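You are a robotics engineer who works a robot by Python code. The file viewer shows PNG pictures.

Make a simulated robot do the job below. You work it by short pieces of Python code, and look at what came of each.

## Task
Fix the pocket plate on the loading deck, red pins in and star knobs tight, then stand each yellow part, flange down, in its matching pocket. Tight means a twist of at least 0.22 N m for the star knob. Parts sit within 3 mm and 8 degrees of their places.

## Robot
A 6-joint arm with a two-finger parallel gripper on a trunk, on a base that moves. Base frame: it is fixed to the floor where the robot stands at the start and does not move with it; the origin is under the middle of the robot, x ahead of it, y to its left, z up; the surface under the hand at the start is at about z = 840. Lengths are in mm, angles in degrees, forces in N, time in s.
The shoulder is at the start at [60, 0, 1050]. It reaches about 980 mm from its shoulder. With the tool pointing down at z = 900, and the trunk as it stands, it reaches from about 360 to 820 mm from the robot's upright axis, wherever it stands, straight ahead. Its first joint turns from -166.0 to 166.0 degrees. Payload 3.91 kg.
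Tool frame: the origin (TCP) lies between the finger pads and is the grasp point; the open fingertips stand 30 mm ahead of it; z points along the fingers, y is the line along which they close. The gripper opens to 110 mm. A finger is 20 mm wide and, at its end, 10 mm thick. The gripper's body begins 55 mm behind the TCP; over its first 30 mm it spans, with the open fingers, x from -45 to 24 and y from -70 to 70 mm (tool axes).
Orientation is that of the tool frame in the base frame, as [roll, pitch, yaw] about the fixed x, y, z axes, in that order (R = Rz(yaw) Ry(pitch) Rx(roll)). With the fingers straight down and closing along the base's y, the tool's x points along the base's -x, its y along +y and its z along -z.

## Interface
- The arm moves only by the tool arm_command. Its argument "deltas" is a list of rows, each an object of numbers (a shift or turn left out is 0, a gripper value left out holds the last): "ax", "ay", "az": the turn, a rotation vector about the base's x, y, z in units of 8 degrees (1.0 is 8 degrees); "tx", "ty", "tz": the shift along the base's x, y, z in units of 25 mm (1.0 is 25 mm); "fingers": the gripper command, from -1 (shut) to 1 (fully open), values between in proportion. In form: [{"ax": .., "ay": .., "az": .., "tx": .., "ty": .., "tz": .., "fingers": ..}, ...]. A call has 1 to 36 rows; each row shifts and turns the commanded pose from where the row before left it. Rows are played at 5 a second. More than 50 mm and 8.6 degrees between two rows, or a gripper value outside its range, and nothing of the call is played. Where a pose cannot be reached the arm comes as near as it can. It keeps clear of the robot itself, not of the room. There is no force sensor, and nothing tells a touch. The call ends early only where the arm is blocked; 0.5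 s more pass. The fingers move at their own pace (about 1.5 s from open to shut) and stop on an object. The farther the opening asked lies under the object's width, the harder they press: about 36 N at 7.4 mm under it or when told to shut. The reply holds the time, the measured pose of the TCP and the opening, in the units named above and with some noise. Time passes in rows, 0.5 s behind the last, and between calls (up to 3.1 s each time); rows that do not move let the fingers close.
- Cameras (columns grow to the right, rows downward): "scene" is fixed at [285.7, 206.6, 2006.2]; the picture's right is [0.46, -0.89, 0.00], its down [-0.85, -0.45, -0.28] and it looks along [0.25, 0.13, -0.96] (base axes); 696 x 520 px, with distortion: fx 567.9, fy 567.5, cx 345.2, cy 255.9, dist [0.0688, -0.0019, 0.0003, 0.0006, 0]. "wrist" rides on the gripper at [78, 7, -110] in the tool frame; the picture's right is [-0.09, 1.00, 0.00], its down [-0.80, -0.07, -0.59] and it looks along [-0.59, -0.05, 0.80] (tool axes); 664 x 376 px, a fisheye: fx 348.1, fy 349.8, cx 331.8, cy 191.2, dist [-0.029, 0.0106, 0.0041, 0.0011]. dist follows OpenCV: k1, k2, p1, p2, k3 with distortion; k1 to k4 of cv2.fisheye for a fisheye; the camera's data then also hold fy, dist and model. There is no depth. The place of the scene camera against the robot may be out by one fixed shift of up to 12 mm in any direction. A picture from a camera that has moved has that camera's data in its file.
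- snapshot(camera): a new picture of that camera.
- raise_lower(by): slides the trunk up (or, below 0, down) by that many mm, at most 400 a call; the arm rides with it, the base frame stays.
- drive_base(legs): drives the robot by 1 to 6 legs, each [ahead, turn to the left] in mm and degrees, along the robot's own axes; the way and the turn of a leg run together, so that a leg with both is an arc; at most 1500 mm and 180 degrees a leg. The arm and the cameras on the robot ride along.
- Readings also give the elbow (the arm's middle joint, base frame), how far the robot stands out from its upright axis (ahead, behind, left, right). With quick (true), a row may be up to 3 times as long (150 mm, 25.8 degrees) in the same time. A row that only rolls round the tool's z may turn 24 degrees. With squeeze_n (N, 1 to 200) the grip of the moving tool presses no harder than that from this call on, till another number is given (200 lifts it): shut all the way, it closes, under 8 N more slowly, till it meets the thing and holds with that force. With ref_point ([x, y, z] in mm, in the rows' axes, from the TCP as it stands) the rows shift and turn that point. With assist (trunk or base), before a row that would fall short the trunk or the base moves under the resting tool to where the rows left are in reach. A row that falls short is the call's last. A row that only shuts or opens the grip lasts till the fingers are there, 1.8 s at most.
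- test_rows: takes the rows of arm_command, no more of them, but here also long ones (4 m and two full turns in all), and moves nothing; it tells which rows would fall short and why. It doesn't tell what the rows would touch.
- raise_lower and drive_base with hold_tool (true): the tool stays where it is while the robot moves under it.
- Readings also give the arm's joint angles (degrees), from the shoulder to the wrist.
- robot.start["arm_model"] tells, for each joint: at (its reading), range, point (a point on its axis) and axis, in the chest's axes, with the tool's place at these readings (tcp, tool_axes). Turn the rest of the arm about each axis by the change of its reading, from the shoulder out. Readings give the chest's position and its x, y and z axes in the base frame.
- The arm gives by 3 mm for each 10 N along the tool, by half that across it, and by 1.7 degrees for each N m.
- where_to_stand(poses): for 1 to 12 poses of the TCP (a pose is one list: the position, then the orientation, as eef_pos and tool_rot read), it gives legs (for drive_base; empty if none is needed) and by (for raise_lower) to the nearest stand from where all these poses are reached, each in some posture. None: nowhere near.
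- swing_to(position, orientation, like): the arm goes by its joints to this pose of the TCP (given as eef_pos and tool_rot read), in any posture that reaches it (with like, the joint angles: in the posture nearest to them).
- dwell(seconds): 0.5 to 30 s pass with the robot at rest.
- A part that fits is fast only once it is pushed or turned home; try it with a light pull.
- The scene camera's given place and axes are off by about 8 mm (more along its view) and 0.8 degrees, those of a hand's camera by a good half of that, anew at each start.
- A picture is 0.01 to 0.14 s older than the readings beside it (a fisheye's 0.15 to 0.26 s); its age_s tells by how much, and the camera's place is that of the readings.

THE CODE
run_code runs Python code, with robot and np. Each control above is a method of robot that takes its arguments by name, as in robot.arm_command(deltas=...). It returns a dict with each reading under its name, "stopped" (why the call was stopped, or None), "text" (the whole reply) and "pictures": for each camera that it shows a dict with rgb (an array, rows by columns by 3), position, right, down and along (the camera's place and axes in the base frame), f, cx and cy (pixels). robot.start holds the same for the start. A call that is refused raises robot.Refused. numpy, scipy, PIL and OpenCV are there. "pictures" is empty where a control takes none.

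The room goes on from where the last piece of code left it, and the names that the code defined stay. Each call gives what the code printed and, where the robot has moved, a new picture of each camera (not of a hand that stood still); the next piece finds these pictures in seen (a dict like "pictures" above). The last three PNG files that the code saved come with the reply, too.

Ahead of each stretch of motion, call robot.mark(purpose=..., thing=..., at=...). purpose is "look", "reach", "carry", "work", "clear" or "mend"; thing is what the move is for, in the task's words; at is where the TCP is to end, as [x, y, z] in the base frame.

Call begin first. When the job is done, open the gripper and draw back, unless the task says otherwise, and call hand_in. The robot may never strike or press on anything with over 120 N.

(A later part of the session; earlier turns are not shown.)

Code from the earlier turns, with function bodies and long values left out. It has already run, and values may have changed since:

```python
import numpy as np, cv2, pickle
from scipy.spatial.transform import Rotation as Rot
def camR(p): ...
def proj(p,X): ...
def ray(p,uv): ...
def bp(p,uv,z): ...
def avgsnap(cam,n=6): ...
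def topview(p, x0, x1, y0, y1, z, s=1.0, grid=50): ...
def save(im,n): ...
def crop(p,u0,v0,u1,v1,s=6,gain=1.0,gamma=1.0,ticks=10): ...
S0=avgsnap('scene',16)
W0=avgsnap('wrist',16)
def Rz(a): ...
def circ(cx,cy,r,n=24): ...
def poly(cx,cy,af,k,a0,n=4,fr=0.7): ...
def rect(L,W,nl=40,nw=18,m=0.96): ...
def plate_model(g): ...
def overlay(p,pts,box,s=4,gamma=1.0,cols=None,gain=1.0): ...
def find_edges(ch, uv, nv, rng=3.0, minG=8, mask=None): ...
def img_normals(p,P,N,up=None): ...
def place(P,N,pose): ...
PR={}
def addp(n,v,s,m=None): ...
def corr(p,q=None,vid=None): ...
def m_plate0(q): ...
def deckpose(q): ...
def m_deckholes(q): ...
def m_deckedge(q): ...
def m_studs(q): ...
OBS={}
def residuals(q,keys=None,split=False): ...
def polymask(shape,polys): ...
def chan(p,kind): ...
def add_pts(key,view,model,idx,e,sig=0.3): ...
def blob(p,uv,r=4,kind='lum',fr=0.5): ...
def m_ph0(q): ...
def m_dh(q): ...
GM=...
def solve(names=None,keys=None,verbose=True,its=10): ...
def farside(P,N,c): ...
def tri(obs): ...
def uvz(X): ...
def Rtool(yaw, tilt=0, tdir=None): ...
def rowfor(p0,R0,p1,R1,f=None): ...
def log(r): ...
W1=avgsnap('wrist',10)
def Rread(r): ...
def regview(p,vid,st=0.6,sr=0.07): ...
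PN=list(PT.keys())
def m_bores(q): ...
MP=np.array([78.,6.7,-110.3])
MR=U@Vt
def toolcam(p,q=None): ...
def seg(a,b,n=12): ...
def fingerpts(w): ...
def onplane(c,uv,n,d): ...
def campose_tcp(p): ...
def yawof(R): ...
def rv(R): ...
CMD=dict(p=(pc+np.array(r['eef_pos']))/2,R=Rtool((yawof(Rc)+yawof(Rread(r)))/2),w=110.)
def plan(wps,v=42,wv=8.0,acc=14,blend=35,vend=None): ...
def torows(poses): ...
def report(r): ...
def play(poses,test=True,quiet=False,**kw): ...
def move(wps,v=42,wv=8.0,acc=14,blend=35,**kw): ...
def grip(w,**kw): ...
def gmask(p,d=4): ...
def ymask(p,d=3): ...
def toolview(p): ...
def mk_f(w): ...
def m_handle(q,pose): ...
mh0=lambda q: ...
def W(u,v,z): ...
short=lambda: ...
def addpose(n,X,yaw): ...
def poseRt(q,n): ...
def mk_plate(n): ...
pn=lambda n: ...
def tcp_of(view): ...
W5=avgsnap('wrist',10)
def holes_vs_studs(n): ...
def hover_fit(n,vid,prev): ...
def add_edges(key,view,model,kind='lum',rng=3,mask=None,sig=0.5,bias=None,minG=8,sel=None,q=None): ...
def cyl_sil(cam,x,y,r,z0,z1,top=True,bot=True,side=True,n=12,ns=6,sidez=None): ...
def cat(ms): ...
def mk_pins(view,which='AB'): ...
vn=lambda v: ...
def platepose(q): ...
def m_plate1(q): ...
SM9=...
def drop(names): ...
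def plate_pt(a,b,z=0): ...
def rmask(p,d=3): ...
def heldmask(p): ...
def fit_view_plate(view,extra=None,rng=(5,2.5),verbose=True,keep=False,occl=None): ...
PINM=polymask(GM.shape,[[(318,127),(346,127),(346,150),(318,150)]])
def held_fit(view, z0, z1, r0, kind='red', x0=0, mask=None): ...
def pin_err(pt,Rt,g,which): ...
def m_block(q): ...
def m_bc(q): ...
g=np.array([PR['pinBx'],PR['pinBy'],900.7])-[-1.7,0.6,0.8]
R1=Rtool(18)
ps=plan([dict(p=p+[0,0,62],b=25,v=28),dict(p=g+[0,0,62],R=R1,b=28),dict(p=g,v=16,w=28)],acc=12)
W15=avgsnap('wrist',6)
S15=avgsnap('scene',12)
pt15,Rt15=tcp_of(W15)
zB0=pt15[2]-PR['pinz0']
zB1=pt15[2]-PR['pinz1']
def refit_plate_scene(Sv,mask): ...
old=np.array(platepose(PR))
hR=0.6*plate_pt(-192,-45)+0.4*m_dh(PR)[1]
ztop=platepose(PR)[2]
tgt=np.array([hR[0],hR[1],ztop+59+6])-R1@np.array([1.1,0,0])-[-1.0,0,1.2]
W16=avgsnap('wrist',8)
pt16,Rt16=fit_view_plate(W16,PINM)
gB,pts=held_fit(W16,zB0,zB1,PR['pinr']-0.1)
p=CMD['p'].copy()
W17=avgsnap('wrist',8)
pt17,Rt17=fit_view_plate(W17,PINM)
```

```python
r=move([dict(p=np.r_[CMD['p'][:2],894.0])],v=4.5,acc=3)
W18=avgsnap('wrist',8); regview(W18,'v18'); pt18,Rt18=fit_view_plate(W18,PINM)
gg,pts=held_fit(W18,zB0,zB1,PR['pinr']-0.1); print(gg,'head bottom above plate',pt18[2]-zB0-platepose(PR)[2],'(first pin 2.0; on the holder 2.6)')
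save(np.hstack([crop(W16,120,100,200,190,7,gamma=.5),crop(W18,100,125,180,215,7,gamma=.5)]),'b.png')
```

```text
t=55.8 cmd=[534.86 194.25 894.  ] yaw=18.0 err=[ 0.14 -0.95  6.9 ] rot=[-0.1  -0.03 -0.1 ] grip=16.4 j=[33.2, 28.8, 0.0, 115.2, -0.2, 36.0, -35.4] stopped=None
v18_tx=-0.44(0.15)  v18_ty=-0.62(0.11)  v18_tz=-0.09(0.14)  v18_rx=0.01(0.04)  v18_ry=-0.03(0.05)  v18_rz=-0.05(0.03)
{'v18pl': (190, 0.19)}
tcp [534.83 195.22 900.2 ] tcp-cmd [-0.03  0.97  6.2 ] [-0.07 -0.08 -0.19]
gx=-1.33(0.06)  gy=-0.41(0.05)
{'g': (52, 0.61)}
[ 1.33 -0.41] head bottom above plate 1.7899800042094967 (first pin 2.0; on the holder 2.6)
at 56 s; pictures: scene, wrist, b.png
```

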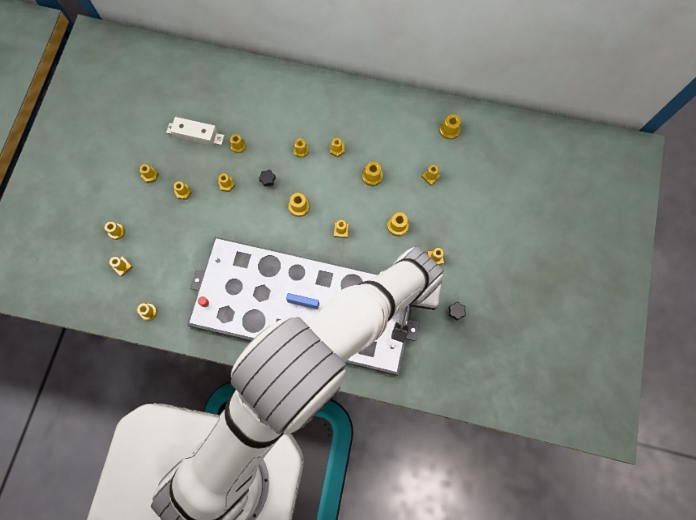

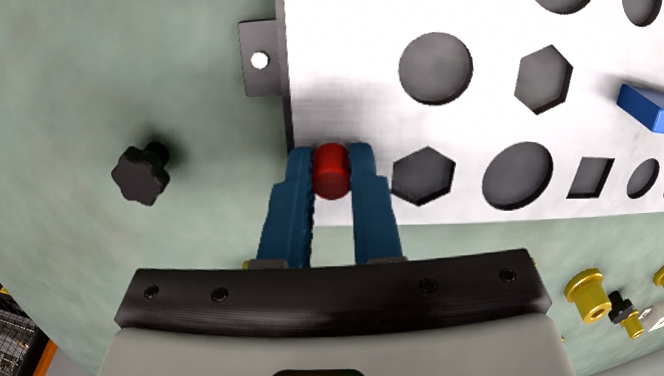

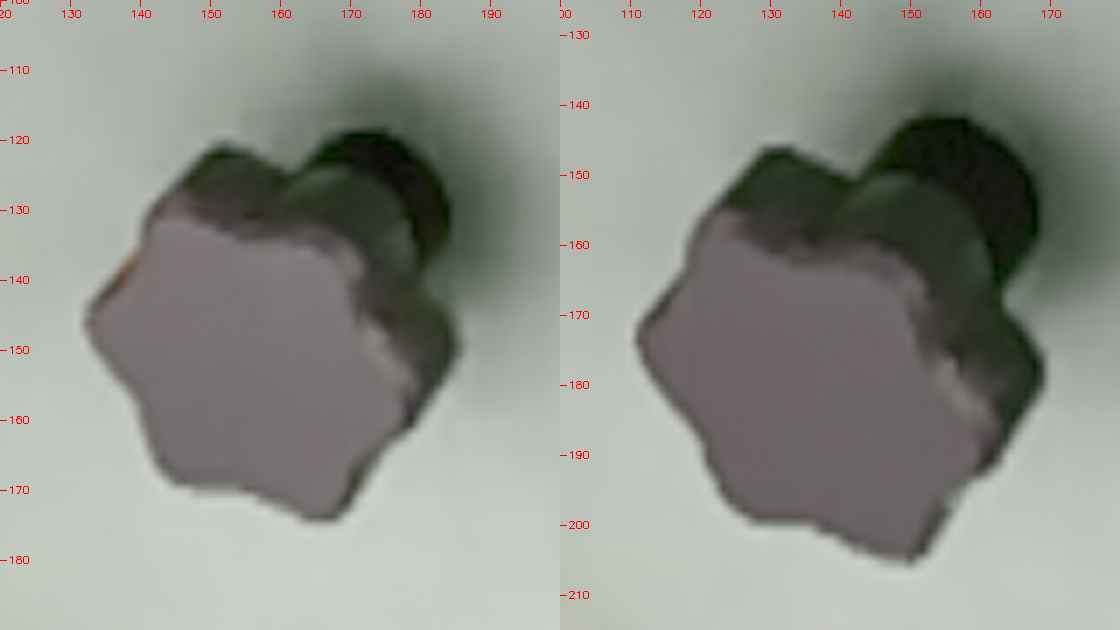

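```python
def star(x,y,z,phi,r0,a,a2,n=48):
    t=np.arange(n)*2*np.pi/n; r=r0+a*np.cos(6*t)+a2*np.cos(12*t); dr=-6*a*np.sin(6*t)-12*a2*np.sin(12*t); tt=t+np.radians(phi)
    er=np.stack([np.cos(tt),np.sin(tt),0*t],-1); et=np.stack([-np.sin(tt),np.cos(tt),0*t],-1)
    T=er*dr[:,None]+et*r[:,None]; T/=np.linalg.norm(T,axis=1)[:,None]
    return np.array([x,y,z])+er*r[:,None],np.cross(T,[0,0,1.]),T
def mk_knob(view,n,stem=True,base=None):
    cam=corr(view)['position']; x0,y0,ph0=PR[n+'x'],PR[n+'y'],PR[n+'a']
    P,N,T=star(x0,y0,0,ph0,PR['kr'],PR['ka'],PR['ka2']); d=np.r_[cam[:2]-[x0,y0],0]; d/=np.linalg.norm(d)
    er=P-[x0,y0,0]; er/=np.linalg.norm(er,axis=1)[:,None]
    far=(N@d<-0.15)&(er@d<-0.1); near=(N@d>0.15)&(er@d>0.1)
    def f(q):
        zb=q['zt'] if base is None else q[base]
        a=star(q[n+'x'],q[n+'y'],zb+q['kh'],q[n+'a'],q['kr'],q['ka'],q['ka2']); b=star(q[n+'x'],q[n+'y'],zb+q['kh0'],q[n+'a'],q['kr'],q['ka'],q['ka2'])
        ms=[tuple(v[far] for v in a),tuple(v[near] for v in b)]
        if stem: ms.append(cyl_sil(cam,q[n+'x'],q[n+'y'],q['ks'],zb,zb+5,top=False,side=False,n=8))
        return cat(ms)
    return f
c=corr(W18); tips=np.array([bp(c,np.array(u,float),868.) for u in[(111.3,173.5),(127,198.7),(150.5,205.3)]]); print(tips)
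addp('k1x',570.5,5);addp('k1y',89.3,5);addp('k2x',648,5);addp('k2y',568.6,5)
ang=np.degrees(np.arctan2(tips[:,1]-89.3,tips[:,0]-570.5))%60; print(ang)
addp('k1a',np.mean(ang),10)
c=corr(S0); t2=bp(c,np.array([[269,169.2],[275.3,176.5],[258.5,177.3]]),868.); ang2=np.degrees(np.arctan2(t2[:,1]-568.6,t2[:,0]-648))%60; print(ang2)
addp('k2a',np.median(ang2),10)
addp('kr',16.5,2);addp('ka',1.3,1);addp('ka2',0,0.4);addp('kh',29,3);addp('kh0',18,3);addp('ks',8,2)
KV=[('k1',W16,True),('k1',W17,True),('k1',W18,True),('k1',S0,False),('k1',W1,False),('k1',W0,False),('k2',W15,True),('k2',W5,True),('k2',S0,False)]
kp=['k1x','k1y','k1a','k2x','k2y','k2a','kr','ka','ka2','kh','kh0','ks']
for it in range(3):
    ks=[]
    for i,(n,v,st) in enumerate(KV):
        add_edges(f'kn{i}',v,mk_knob(v,n,st),'dark',rng=3,minG=8,mask=gmask(v) if v is not S0 else None); ks.append(f'kn{i}')
    solve(kp,ks,verbose=it==2)
save(np.hstack([overlay(W18,[proj(corr(W18),mk_knob(W18,'k1')(PR)[0])],(100,125,180,215),7,gamma=.5),overlay(W15,[proj(corr(W15),mk_knob(W15,'k2')(PR)[0])],(0,10,80,100),7,gamma=.5)]),'b.png')
for k in ks: del OBS[k]
print(m_studs(PR))
```

```text
[[568.99  70.88 868.  ]
 [585.9   79.55 868.  ]
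 [586.91  96.23 868.  ]]
[25.32 27.66 22.91]
[10.28 58.74  2.17]
k1x=570.09(0.07)  k1y=89.16(0.07)  k1a=26.29(0.46)  k2x=647.86(0.08)  k2y=567.54(0.09)  k2a=8.10(0.66)  kr=16.33(0.10)  ka=1.46(0.05)  ka2=0.05(0.05)  kh=31.03(0.13)  kh0=20.73(0.17)  ks=8.81(0.08)
{'kn0': (33, 0.53), 'kn1': (33, 0.24), 'kn2': (35, 0.48), 'kn3': (38, 0.33), 'kn4': (41, 0.58), 'kn5': (40, 0.78), 'kn6': (41, 0.25), 'kn7': (33, 0.48), 'kn8': (44, 0.4)}
[[441.44 567.53 884.07]
 [446.77 173.3  884.07]]
at 56 s; pictures: b.png
```

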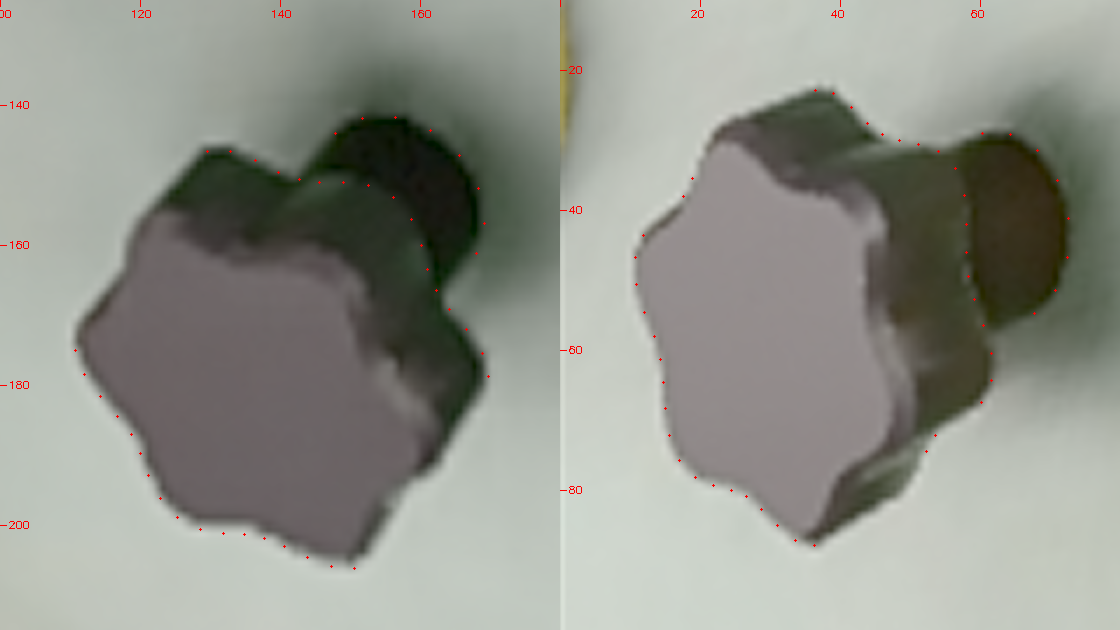

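```python
robot.mark(purpose='clear',thing='red pin',at=(CMD['p']+[0,0,45]).tolist())
p=CMD['p']+[0,0,5]
r=play([(p,CMD['R'],0.),(p,CMD['R'],36.)],test=False)
zt=PR['zt']
g=np.array([PR['k1x'],PR['k1y'],zt+44])-[0,0.6,1.6]; R1=Rtool(PR['k1a'])
robot.mark(purpose='reach',thing='star knob',at=g.tolist())
r=move([dict(p=p+[0,0,45],b=18,v=24),dict(p=g+[0,0,58],R=R1,b=22,w=50),dict(p=g+[0,0,24],v=18)],acc=12)
W19=avgsnap('wrist',8); regview(W19,'v19'); S19=avgsnap('scene',12)
for it in range(2):
    add_edges('kn',W19,mk_knob(W19,'k1'),'dark',rng=4,minG=8,mask=gmask(W19)); solve(vn('v19'),['kn'],verbose=it==1)
pt,Rt=tcp_of(W19); print(pt,pt-CMD['p'],rv(Rt@CMD['R'].T),'knob in tool',Rt.T@(np.array([PR['k1x'],PR['k1y'],zt])-pt)); del OBS['kn']
save(overlay(W19,[proj(corr(W19),mk_knob(W19,'k1')(PR)[0]),proj(corr(W19),m_plate1(PR)[0])],(0,0,664,376),2,gamma=.7),'b.png')
```

```text
t=56.7 cmd=[534.86 194.25 899.  ] yaw=18.0 err=[ 0.94 -0.35  1.9 ] rot=[ 0.03 -0.1  -0.1 ] grip=36.3 j=[33.3, 28.5, 0.0, 115.5, -0.1, 35.9, -35.6] stopped=None
t=59.2 cmd=[570.09  88.56 904.87] yaw=26.3 err=[ 0.81 -0.16  2.93] rot=[-0.31  0.4   0.11] grip=50.0 j=[42.6, 35.6, 0.0, 100.7, -0.3, 43.9, -53.3] stopped=None
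v19_tx=0.00(0.60)  v19_ty=0.00(0.60)  v19_tz=0.00(0.60)  v19_rx=0.00(0.07)  v19_ry=0.00(0.07)  v19_rz=0.00(0.07)
{}
[570.57  89.56 907.28] [0.48 1.   2.41] [-0.04  0.23  0.15] knob in tool [ 0.33 -0.23 68.81]
at 59 s; pictures: scene, wrist, b.png
```

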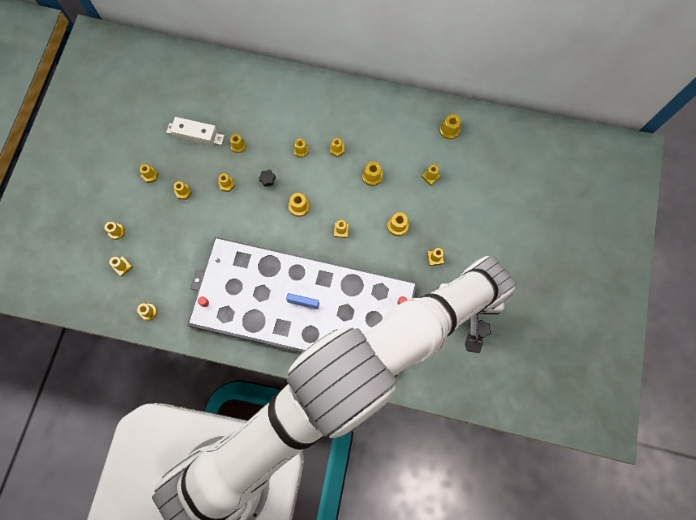

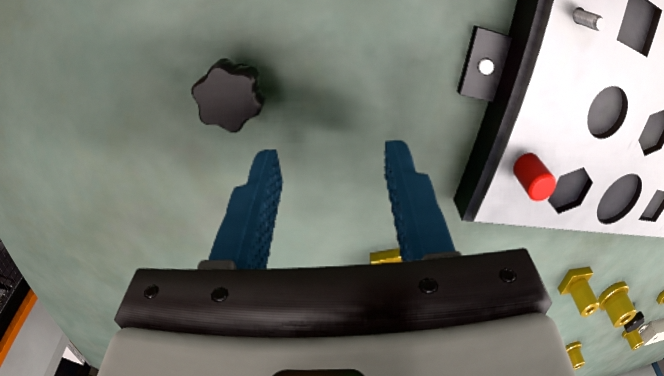

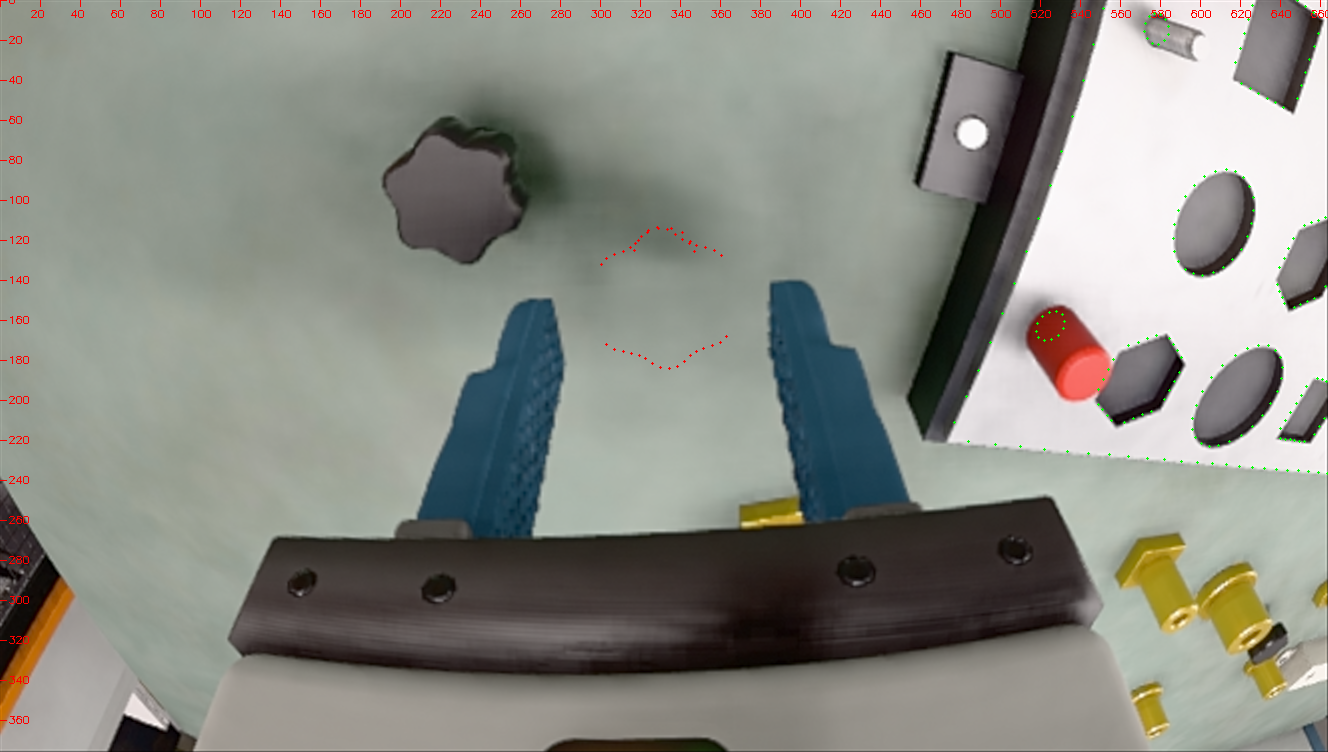

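```python
pt,Rt=fit_view_plate(W19)
c=corr(W19); tips=np.array([bp(c,np.array(u,float),zt+31) for u in[(191,92),(234.5,131.5),(204,123)]]); ctr=bp(c,np.array([223.5,98.]),zt+31)
print(ctr,np.degrees(np.arctan2(tips[:,1]-ctr[1],tips[:,0]-ctr[0]))%60,'moved',ctr[:2]-[PR['k1x'],PR['k1y']])
addp('k1x',ctr[0],5);addp('k1y',ctr[1],5);addp('k1a',np.median(np.degrees(np.arctan2(tips[:,1]-ctr[1],tips[:,0]-ctr[0]))%60),10)
for it in range(3):
    add_edges('kn',W19,mk_knob(W19,'k1',False),'dark',rng=4,minG=8,mask=gmask(W19)); solve(['k1x','k1y','k1a'],['kn'],verbose=it==2)
del OBS['kn']
save(overlay(W19,[proj(corr(W19),mk_knob(W19,'k1',False)(PR)[0])],(170,40,290,150),6,gamma=.7),'b.png')
def check_parts(Sv,names=None):
    c=corr(Sv); uv=proj(c,m_bores(PR)); out={}
    for k in names or PN:
        i=PN.index(k); b=blob(Sv,uv[i],4.5 if k[0]!='R' else 6,'dark'); out[k]=np.round(bp(c,b,m_bores(PR)[i,2])[:2]-m_bores(PR)[i,:2],1).tolist()
    print(out)
check_parts(S19)
save(overlay(S19,[proj(corr(S19),m_bores(PR))],(90,100,530,380),3),'a.png')
```

```text
v19_tx=-0.55(0.22)  v19_ty=0.01(0.13)  v19_tz=-0.63(0.23)  v19_rx=-0.04(0.04)  v19_ry=-0.03(0.05)  v19_rz=-0.08(0.04)
{'v19pl': (161, 0.27)}
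tcp [570.12  89.4  906.67] tcp-cmd [0.02 0.84 1.8 ] [-0.08  0.21  0.08]
[558.37  30.12 869.47] [36.64 31.26 37.04] moved [-11.73 -59.04]
k1x=558.66(0.07)  k1y=30.86(0.08)  k1a=30.21(0.62)
{'kn': (32, 0.78)}
{'H1': [0.0, 0.0], 'H2': [-0.1, 0.0], 'H3': [0.0, 0.0], 'H4': [0.0, 0.2], 'r1': [-0.1, -0.2], 'r2': [0.1, -0.1], 'r3': [-0.2, -0.1], 'r4': [0.0, 0.1], 'S1': [0.1, -0.1], 'S2': [0.2, 0.1], 'S3': [0.2, 0.0], 'S4': [-0.0, 0.2], 'R1': [0.1, 0.1], 'R2': [0.2, 0.1], 'R3': [0.1, 0.2], 'R4': [-0.1, 0.0]}
at 59 s; pictures: b.png, a.png
```

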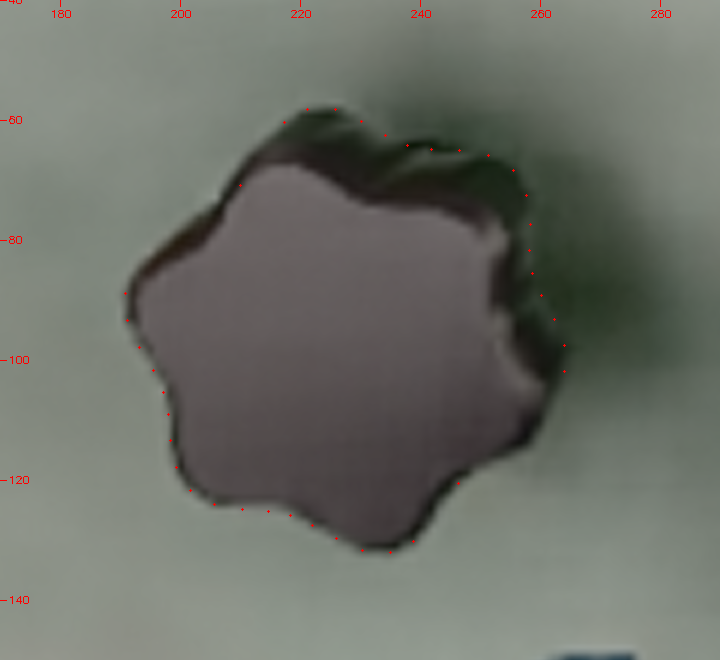

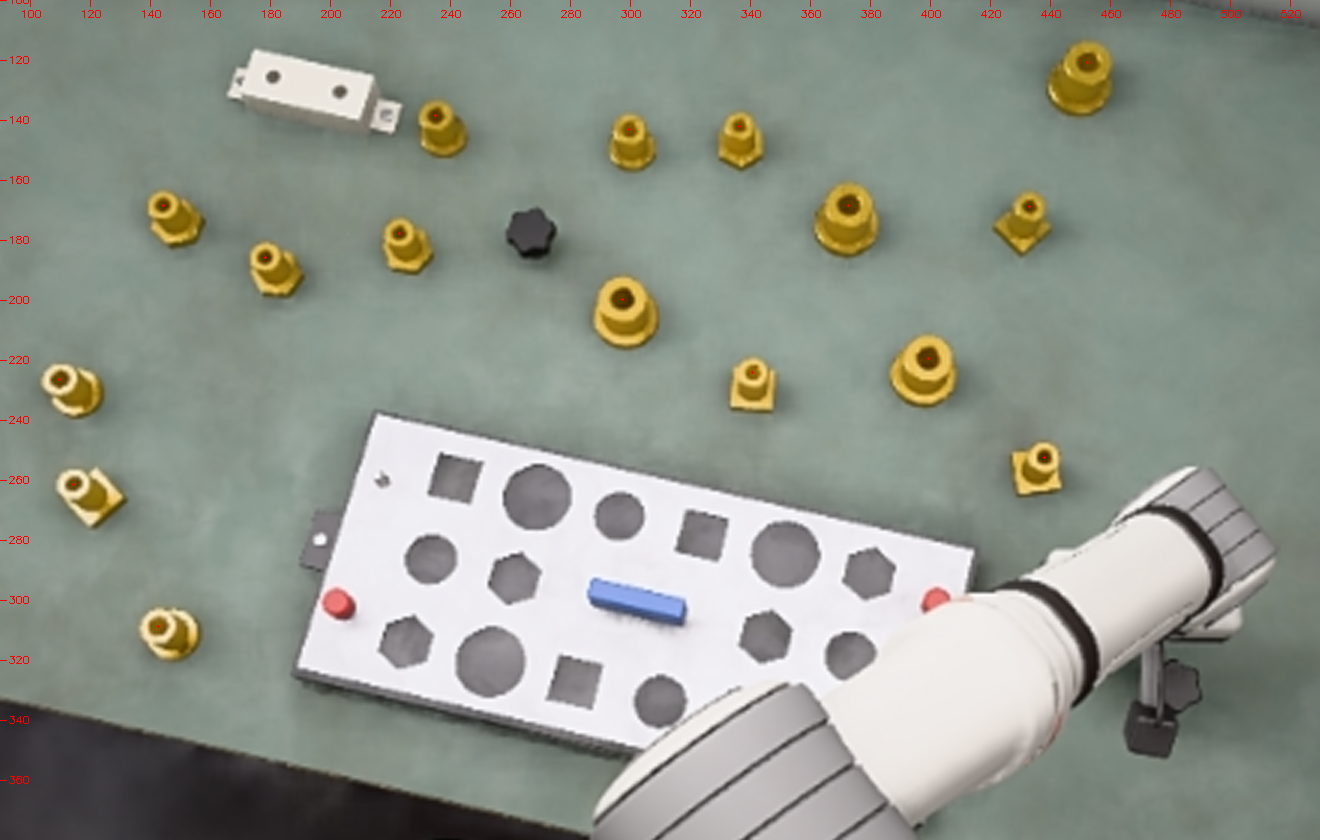

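```python
g=np.array([PR['k1x'],PR['k1y'],zt+44])-[0,0.8,1.8]; R1=Rtool(31.5)
robot.mark(purpose='reach',thing='star knob',at=g.tolist())
p=CMD['p'].copy()
r=move([dict(p=(p+g)/2*[1,1,0]+[0,0,p[2]+10],b=25),dict(p=g+[0,0,24],R=R1)],v=22,acc=10)
W20=avgsnap('wrist',8); regview(W20,'v20')
pt,Rt=fit_view_plate(W20)
for it in range(3):
    add_edges('kn',W20,mk_knob(W20,'k1',True),'dark',rng=4,minG=8,mask=gmask(W20)); solve(['k1x','k1y','k1a'],['kn'],verbose=it==2)
del OBS['kn']
print('knob in tool',Rt.T@(np.array([PR['k1x'],PR['k1y'],zt+25])-pt))
save(overlay(W20,[proj(corr(W20),mk_knob(W20,'k1')(PR)[0])],(250,90,410,210),6,gamma=.7),'b.png')
```

```text
t=60.5 cmd=[558.66  30.06 904.67] yaw=31.5 err=[-0.46  0.34  1.83] rot=[ 0.03  0.14 -0.2 ] grip=50.0 j=[48.6, 37.8, 0.0, 96.5, 0.0, 45.9, -64.4] stopped=None
v20_tx=1.40(0.26)  v20_ty=2.73(0.21)  v20_tz=1.50(0.29)  v20_rx=0.01(0.04)  v20_ry=0.04(0.05)  v20_rz=-0.39(0.04)
{'v20pl': (155, 0.4)}
tcp [559.81  33.63 906.7 ] tcp-cmd [1.15 3.57 2.02] [ 0.22  0.28 -0.56]
k1x=559.44(0.07)  k1y=30.67(0.08)  k1a=29.26(0.60)
{'kn': (40, 0.88)}
knob in tool [ 1.75 -2.6  43.21]
at 61 s; pictures: scene, wrist, b.png
```

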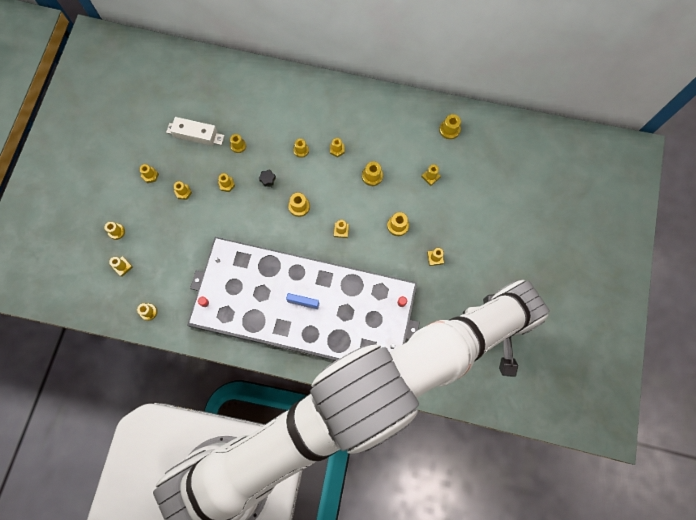

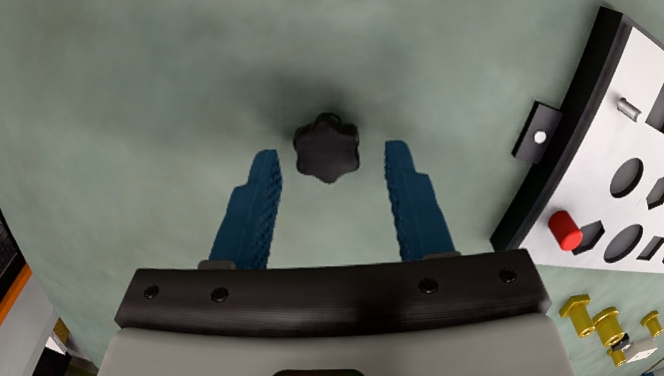

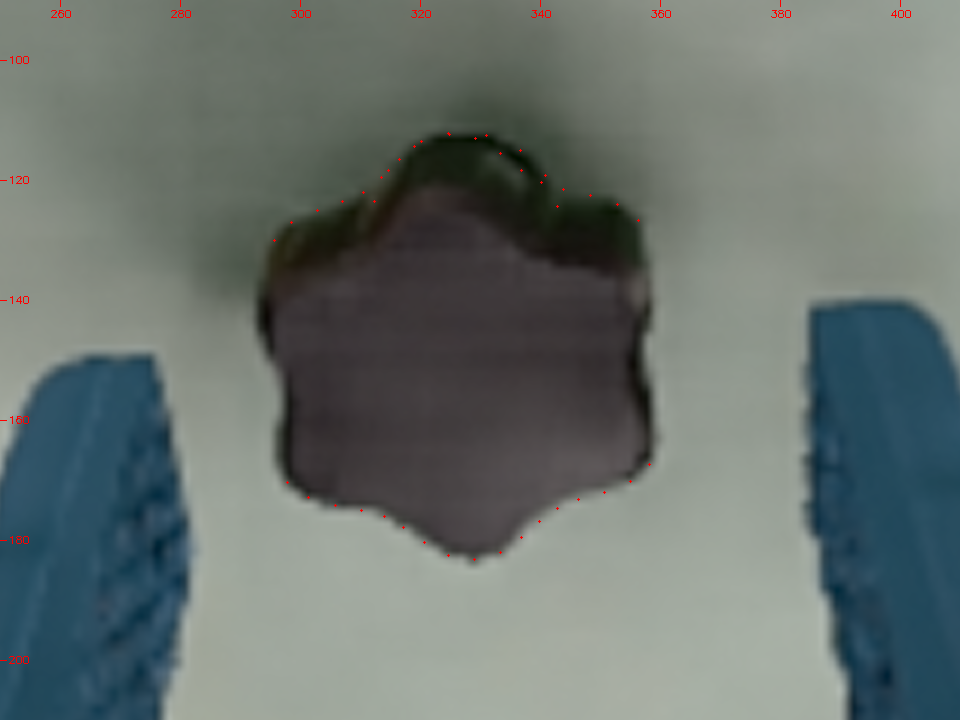

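```python
g=np.array([559.3,30.0,zt+44-1.8]); R1=Rtool(30.3)
ps=plan([dict(p=g,R=R1,w=42)],v=12,acc=8); ps.append((g,R1,0.))
r=play(ps)
W21=avgsnap('wrist',8); regview(W21,'v21'); pt21,Rt21=fit_view_plate(W21)
def tool_up_view(view):
    tv=toolview(view); F=np.diag([-1.,1,-1]); tv.update(position=F@MP,right=F@MR[0],down=F@MR[1],along=F@MR[2]); return tv
def knob_in_hand(view,zb,a0=0,free=False,verbose=True,x0=(0,0)):
    tv=tool_up_view(view); addp('gx',-x0[0],5);addp('gy',x0[1],5);addp('ga',a0,10);addp('gz',-zb,3)
    for it in range(3):
        m=mk_knob(tv,'g',False,'gz'); add_edges('g',tv,m,'dark',rng=4,minG=5,mask=gmask(view,2)); solve(['gx','gy','ga']+(['gz'] if free else []),['g'],verbose=verbose and it==2)
    o=np.array([-PR['gx'],PR['gy'],-PR['gz'],PR['ga']]); pts=proj(corr(tv),m(PR)[0]); del OBS['g']; drop(['gx','gy','ga','gz']); return o,pts
zK=pt21[2]-zt
gK,pts=knob_in_hand(W21,zK); print(gK)
save(overlay(W21,[pts],(260,100,400,230),6,gamma=.7),'b.png')
```

```text
t=61.9 cmd=[559.3   30.   880.67] yaw=30.3 err=[-0.4   0.4   1.83] rot=[ 0.12  0.19 -0.  ] grip=32.4 j=[48.5, 40.1, 0.0, 96.8, -0.1, 43.3, -63.3] stopped=None
v21_tx=-0.62(0.27)  v21_ty=-0.15(0.28)  v21_tz=-0.32(0.33)  v21_rx=-0.00(0.05)  v21_ry=0.01(0.06)  v21_rz=-0.01(0.05)
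{'v21pl': (102, 0.21)}
tcp [558.94  30.29 882.03] tcp-cmd [-0.36  0.29  1.36] [0.13 0.18 0.02]
gx=-0.03(0.08)  gy=-0.09(0.12)  ga=-0.30(0.73)
{'g': (22, 1.2)}
[ 0.03 -0.09 43.56 -0.3 ]
at 62 s; pictures: scene, wrist, b.png
```

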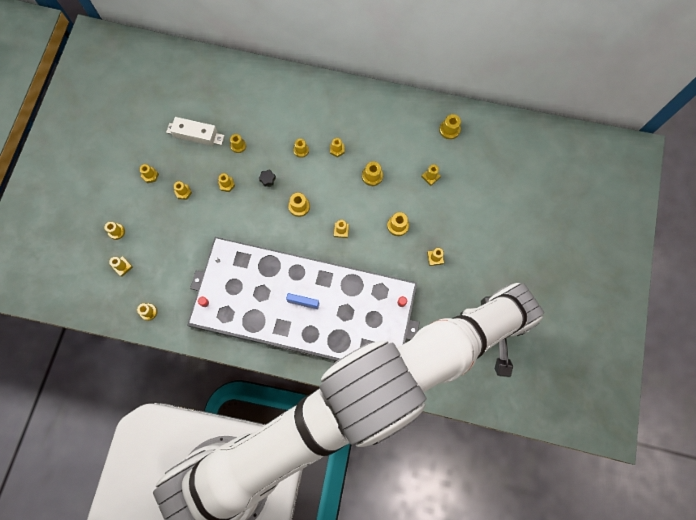

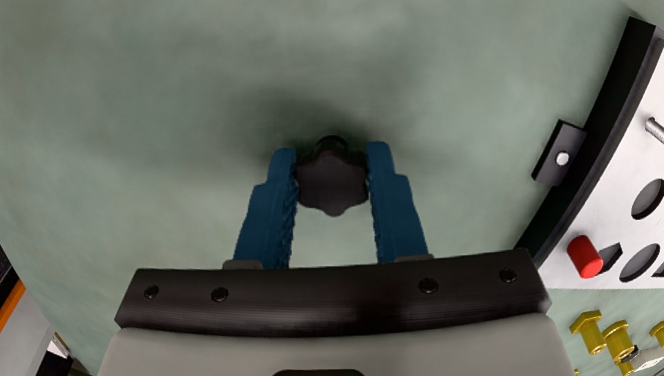

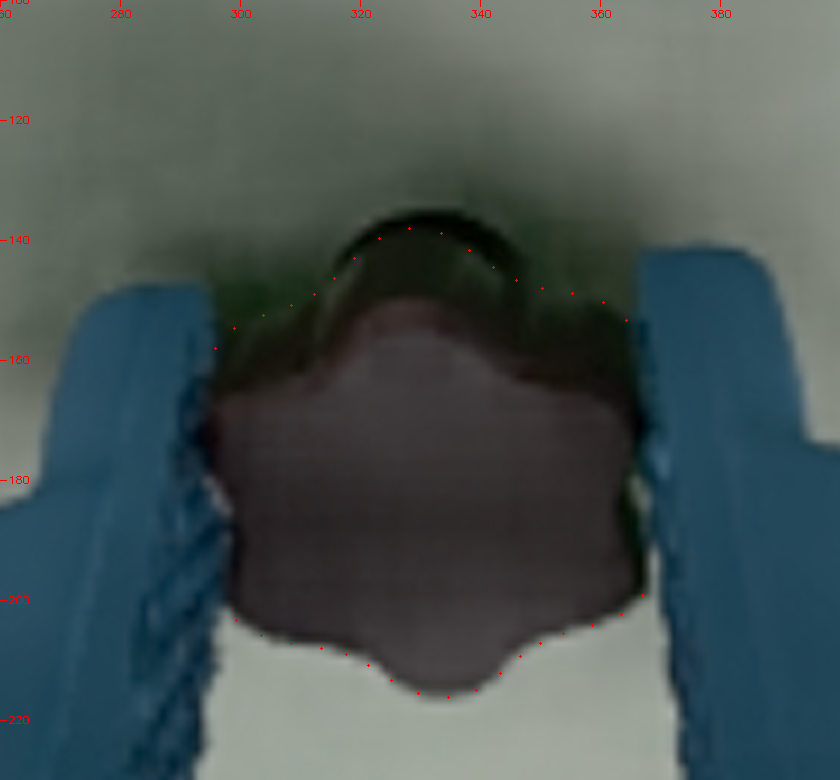

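```python
ST=m_studs(PR); st=ST[1]
tgt=np.array([st[0],st[1],st[2]+zK+6])-[-0.5,0.7,1.8]; R1=Rtool(140)
robot.mark(purpose='carry',thing='star knob',at=[st[0],st[1],platepose(PR)[2]+zK])
p=CMD['p'].copy()
ps=plan([dict(p=p+[0,0,50],b=25,v=24),dict(p=tgt+[0,0,22],R=R1,b=15),dict(p=tgt,v=10)],v=40,wv=8.4,acc=12); ps.append(ps[-1])
r=play(ps); print(r["joints allow a turn about the tool's z of"] if "joints allow a turn about the tool's z of" in r else '')
KM=polymask(GM.shape,[[(285,120),(378,120),(378,225),(285,225)]])
W22=avgsnap('wrist',8); regview(W22,'v22'); pt22,Rt22=fit_view_plate(W22,KM)
gK,pts=knob_in_hand(W22,zK); print(gK)
print('stud in tool',Rt22.T@(st-pt22))
c=corr(W22)
save(overlay(W22,[pts,proj(c,m_plate1(PR)[0]),proj(c,circ(st[0],st[1],3,16)[0]+[0,0,st[2]])],(260,90,400,230),6,gamma=.7),'b.png')
```

```text
t=66.3 cmd=[447.27 172.6  931.84] yaw=140.0 err=[ 0.93 -0.8   0.96] rot=[-0.14 -0.01 -0.3 ] grip=32.4 j=[40.0, 17.4, 0.0, 127.7, -0.2, 34.9, -164.1] stopped=None
[330.0, 0.0]
v22_tx=-1.33(0.22)  v22_ty=-0.01(0.11)  v22_tz=0.74(0.20)  v22_rx=0.03(0.04)  v22_ry=0.09(0.05)  v22_rz=0.00(0.03)
{'v22pl': (209, 0.17)}
tcp [446.79 173.25 934.65] tcp-cmd [-0.48  0.65  2.82] [-0.15  0.06 -0.29]
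gx=0.07(0.08)  gy=-0.35(0.14)  ga=0.87(0.74)
{'g': (25, 1.24)}
[-0.07 -0.35 43.56  0.87]
stud in tool [-0.09 -0.16 50.58]
at 66 s; pictures: scene, wrist, b.png
```

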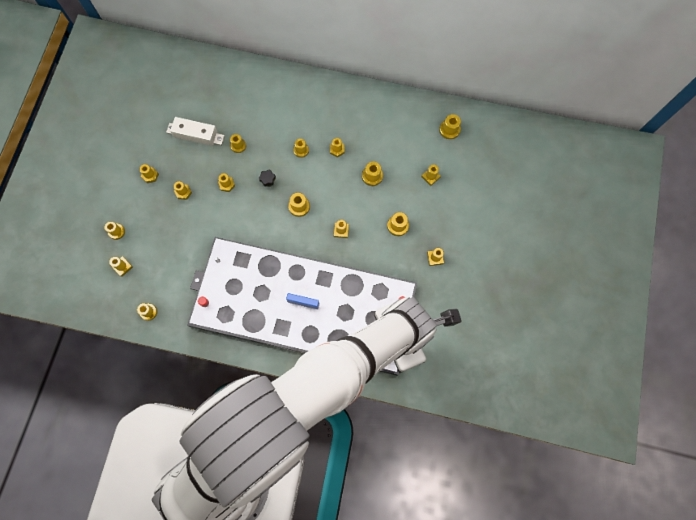

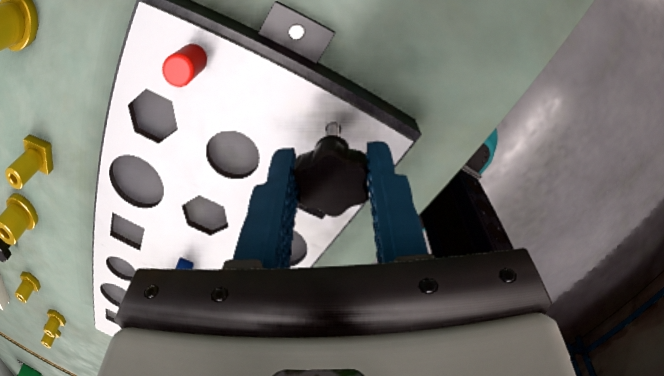

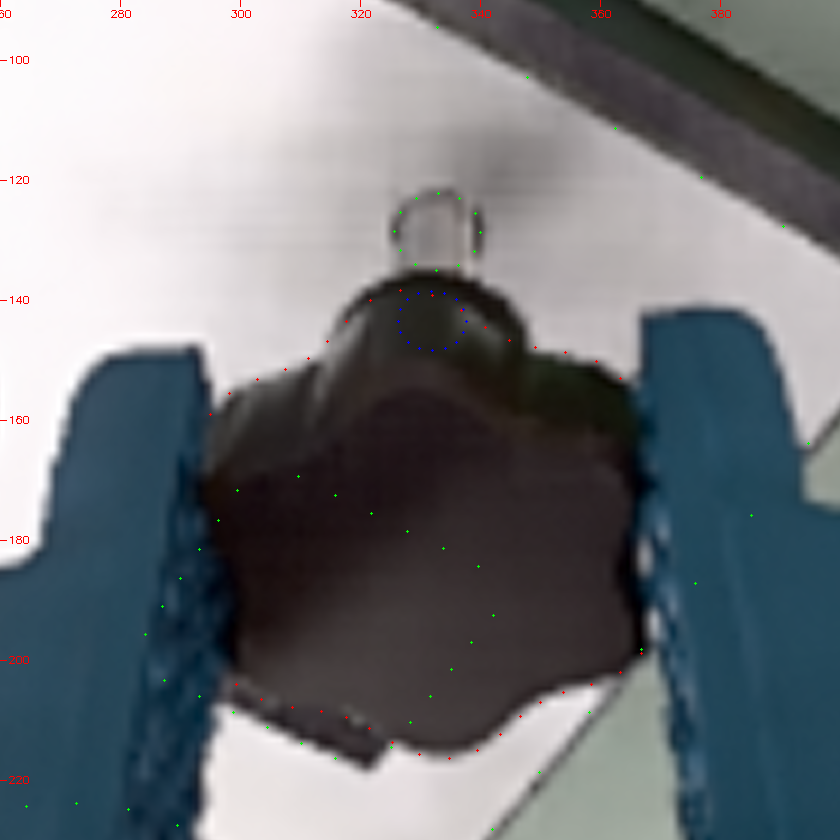

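```python
robot.mark(purpose='work',thing='star knob',at=[st[0],st[1],platepose(PR)[2]+zK])
VID=[22]
def look(extra=None,n=4,verbose=False):
    VID[0]+=1; v=avgsnap('wrist',n); regview(v,f'v{VID[0]}'); v.pop('raw')
    return v
def knob_state(st,zb):
    v=look(); pt,Rt=fit_view_plate(v,KM,verbose=False); n=len(OBS)
    g,pts=knob_in_hand(v,zb,verbose=False)
    print('tcp',pt,'tcp-cmd',pt-CMD['p'],'rot',rv(Rt@CMD['R'].T),'stud in tool',(Rt.T@(st-pt))[:2],'knob in tool',g,'knob base above plate %.2f'%(pt[2]-zb-platepose(PR)[2]))
    return v,pt,Rt
ps=plan([dict(p=CMD['p']+[0,0,-12])],v=3.5,acc=3); ps.append(ps[-1])
r=play(ps)
v,pt,Rt=knob_state(st,zK)
```

```text
t=67.7 cmd=[447.27 172.6  919.84] yaw=140.0 err=[ 0.43 -0.6   1.56] rot=[-0.14 -0.01 -0.3 ] grip=32.4 j=[40.0, 18.9, 0.0, 128.0, -0.2, 33.0, -164.0] stopped=None
tcp [447.31 173.13 922.01] tcp-cmd [0.04 0.53 2.17] rot [-0.18  0.05 -0.34] stud in tool [-0.57  0.11] knob in tool [-0.02  0.01 43.56 -0.39] knob base above plate 13.11
at 68 s; pictures: scene, wrist
```

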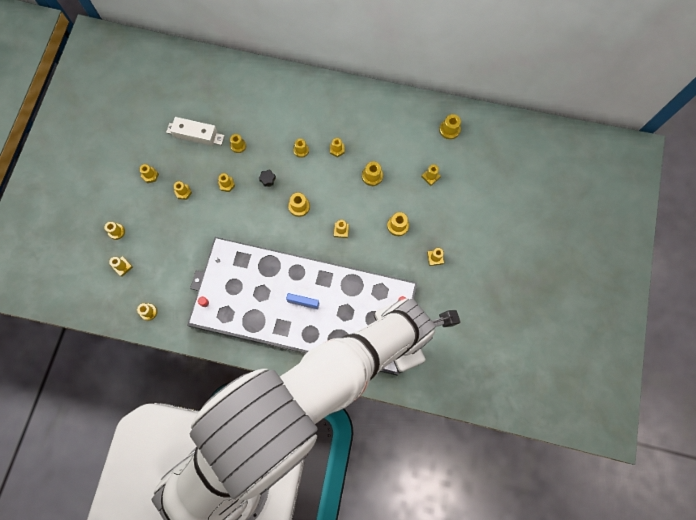

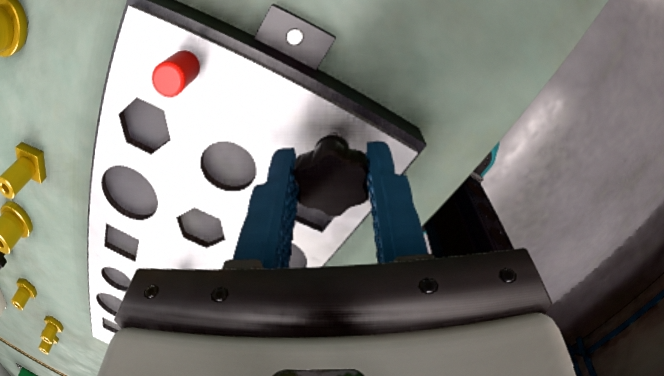

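```python
ps=plan([dict(p=CMD['p']+[-0.3,0.1,-8])],v=3.5,acc=3); ps.append(ps[-1])
r=play(ps)
v,pt,Rt=knob_state(st,zK)
```

```text
t=68.6 cmd=[446.97 172.7  911.84] yaw=140.0 err=[ 1.23 -1.3   3.06] rot=[-0.14 -0.01 -0.3 ] grip=32.4 j=[40.0, 19.7, 0.0, 128.3, -0.2, 32.0, -164.0] stopped=None
tcp [446.61 173.01 915.03] tcp-cmd [-0.36  0.32  3.19] rot [-0.17  0.07 -0.35] stud in tool [-0.09 -0.41] knob in tool [-0.01 -0.17 43.56  0.55] knob base above plate 6.13
at 69 s; pictures: scene, wrist
```

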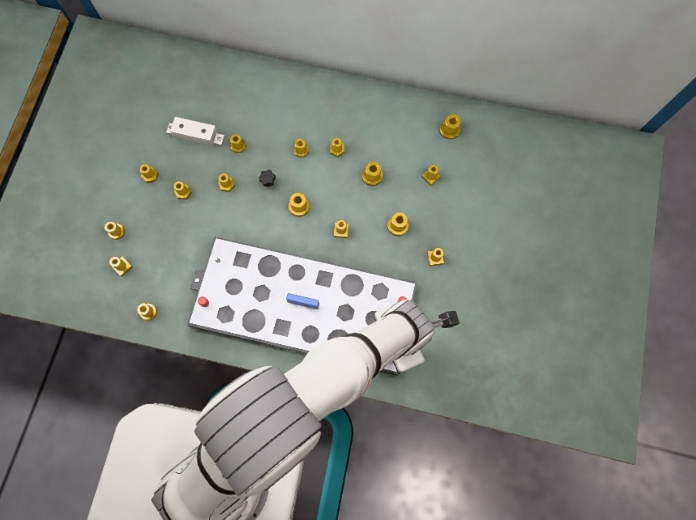

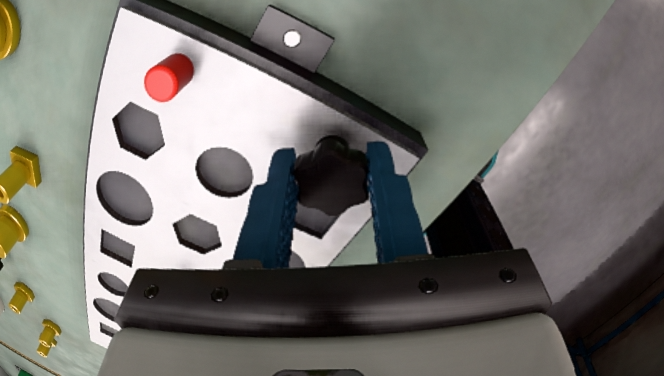

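```python
ps=plan([dict(p=CMD['p']+[0,0,-2])],v=3.5,acc=3); ps.append(ps[-1])
r=play(ps)
v,pt,Rt=knob_state(st,zK)
```

```text
t=69.3 cmd=[446.97 172.7  909.84] yaw=140.0 err=[ 1.23 -1.3   5.06] rot=[-0.14 -0.01 -0.3 ] grip=32.4 j=[40.0, 19.7, 0.0, 128.2, -0.3, 32.0, -164.0] stopped=None
tcp [446.6  173.01 915.03] tcp-cmd [-0.37  0.31  5.2 ] rot [-0.18  0.04 -0.35] stud in tool [-0.1  -0.42] knob in tool [-0.01 -0.15 43.56  0.41] knob base above plate 6.13
at 69 s; pictures: scene, wrist
```

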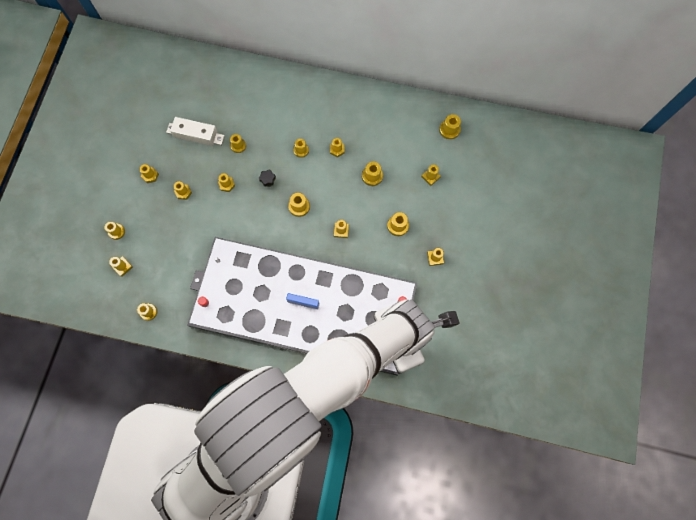

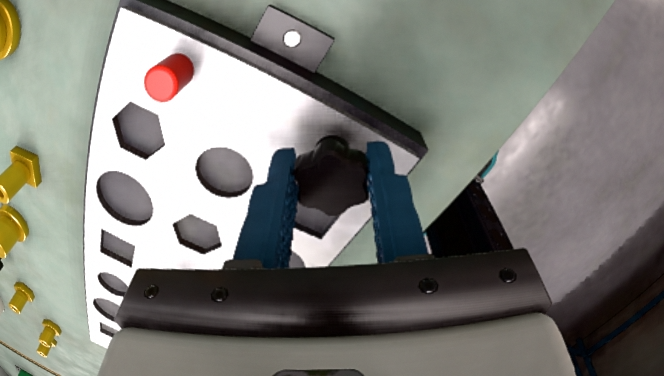

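```python
def roll_steps(total,vmax=23.9,first=12,last=10):
    a=abs(total); 
    if a<=first+last: st_=[a/2,a/2] if a>first else [a]
    else:
        n=int(np.ceil((a-first-last)/vmax)); st_=[first]+[(a-first-last)/n]*n+[last]
    return [np.sign(total)*s for s in st_]
def roll_poses(total,p=None,R=None,w=None,**k):
    p=CMD['p'] if p is None else p; R=CMD['R'] if R is None else R; w=CMD['w'] if w is None else w
    return [(p,Rz(a)@R,w) for a in np.cumsum(roll_steps(total,**k))]
def rowfor(p0,R0,p1,R1,f=None):
    d=(np.asarray(p1)-p0)/25; a=np.degrees(Rot.from_matrix(R1@R0.T).as_rotvec())/8
    r=dict(tx=d[0],ty=d[1],tz=d[2],ax=a[0],ay=a[1],az=a[2]); r={k:float(v) for k,v in r.items() if abs(v)>1e-7}
    if f is not None: r['fingers']=float(f)
    return r or {'tx':0.0}
ps=roll_poses(-320); ps.append(ps[-1])
r=play(ps)
v,pt,Rt=knob_state(st,zK)
```

```text
t=72.7 cmd=[446.97 172.7  909.84] yaw=-180.0 err=[ 0.13 -1.1   4.46] rot=[-0.1 -0.2  0.2] grip=32.4 j=[40.0, 19.8, 0.0, 128.4, -0.1, 31.7, 155.4] stopped=None
tcp [444.3  174.8  914.45] tcp-cmd [-2.66  2.1   4.61] rot [-0.29 -0.05  0.41] stud in tool [2.43 1.37] knob in tool [ 0.05 -0.05 43.56 -0.73] knob base above plate 5.55
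at 73 s; pictures: scene, wrist
```

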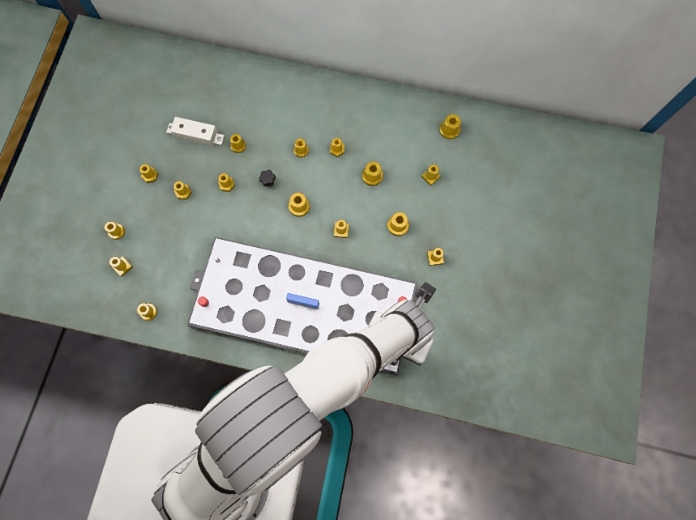

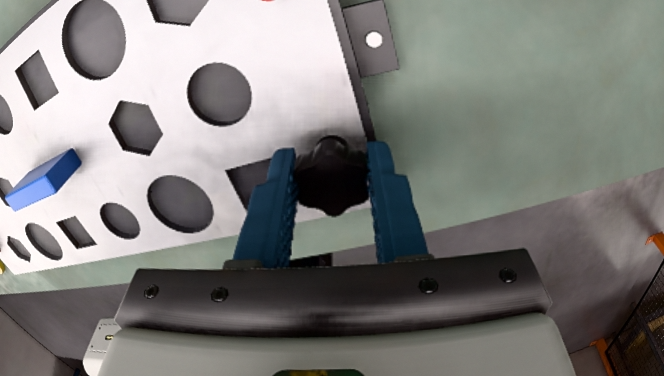

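```python
print({k:round(PR[k],2) for k in vn(v['vid'])})
pt,Rt=fit_view_plate(v,KM,rng=(6,4,2.5))
pc,Rc=campose_tcp(v); print(pc-CMD['p'],rv(Rc@CMD['R'].T))
save(overlay(v,[proj(corr(v),m_plate1(PR)[0])],(0,0,420,300),3),'a.png')
```

```text
{'v26_tx': np.float64(-2.25), 'v26_ty': np.float64(1.61), 'v26_tz': np.float64(0.05), 'v26_rx': np.float64(0.02), 'v26_ry': np.float64(0.01), 'v26_rz': np.float64(0.2)}
v26_tx=-4.22(0.21)  v26_ty=0.58(0.18)  v26_tz=0.66(0.23)  v26_rx=0.01(0.05)  v26_ry=-0.03(0.06)  v26_rz=0.47(0.06)
{'v26pl': (144, 1.59)}
tcp [442.38 173.39 915.02] tcp-cmd [-4.59  0.7   5.18] [-0.29 -0.09  0.68]
[-0.38  0.74  4.55] [-0.3  -0.06  0.21]
at 73 s; pictures: a.png
```

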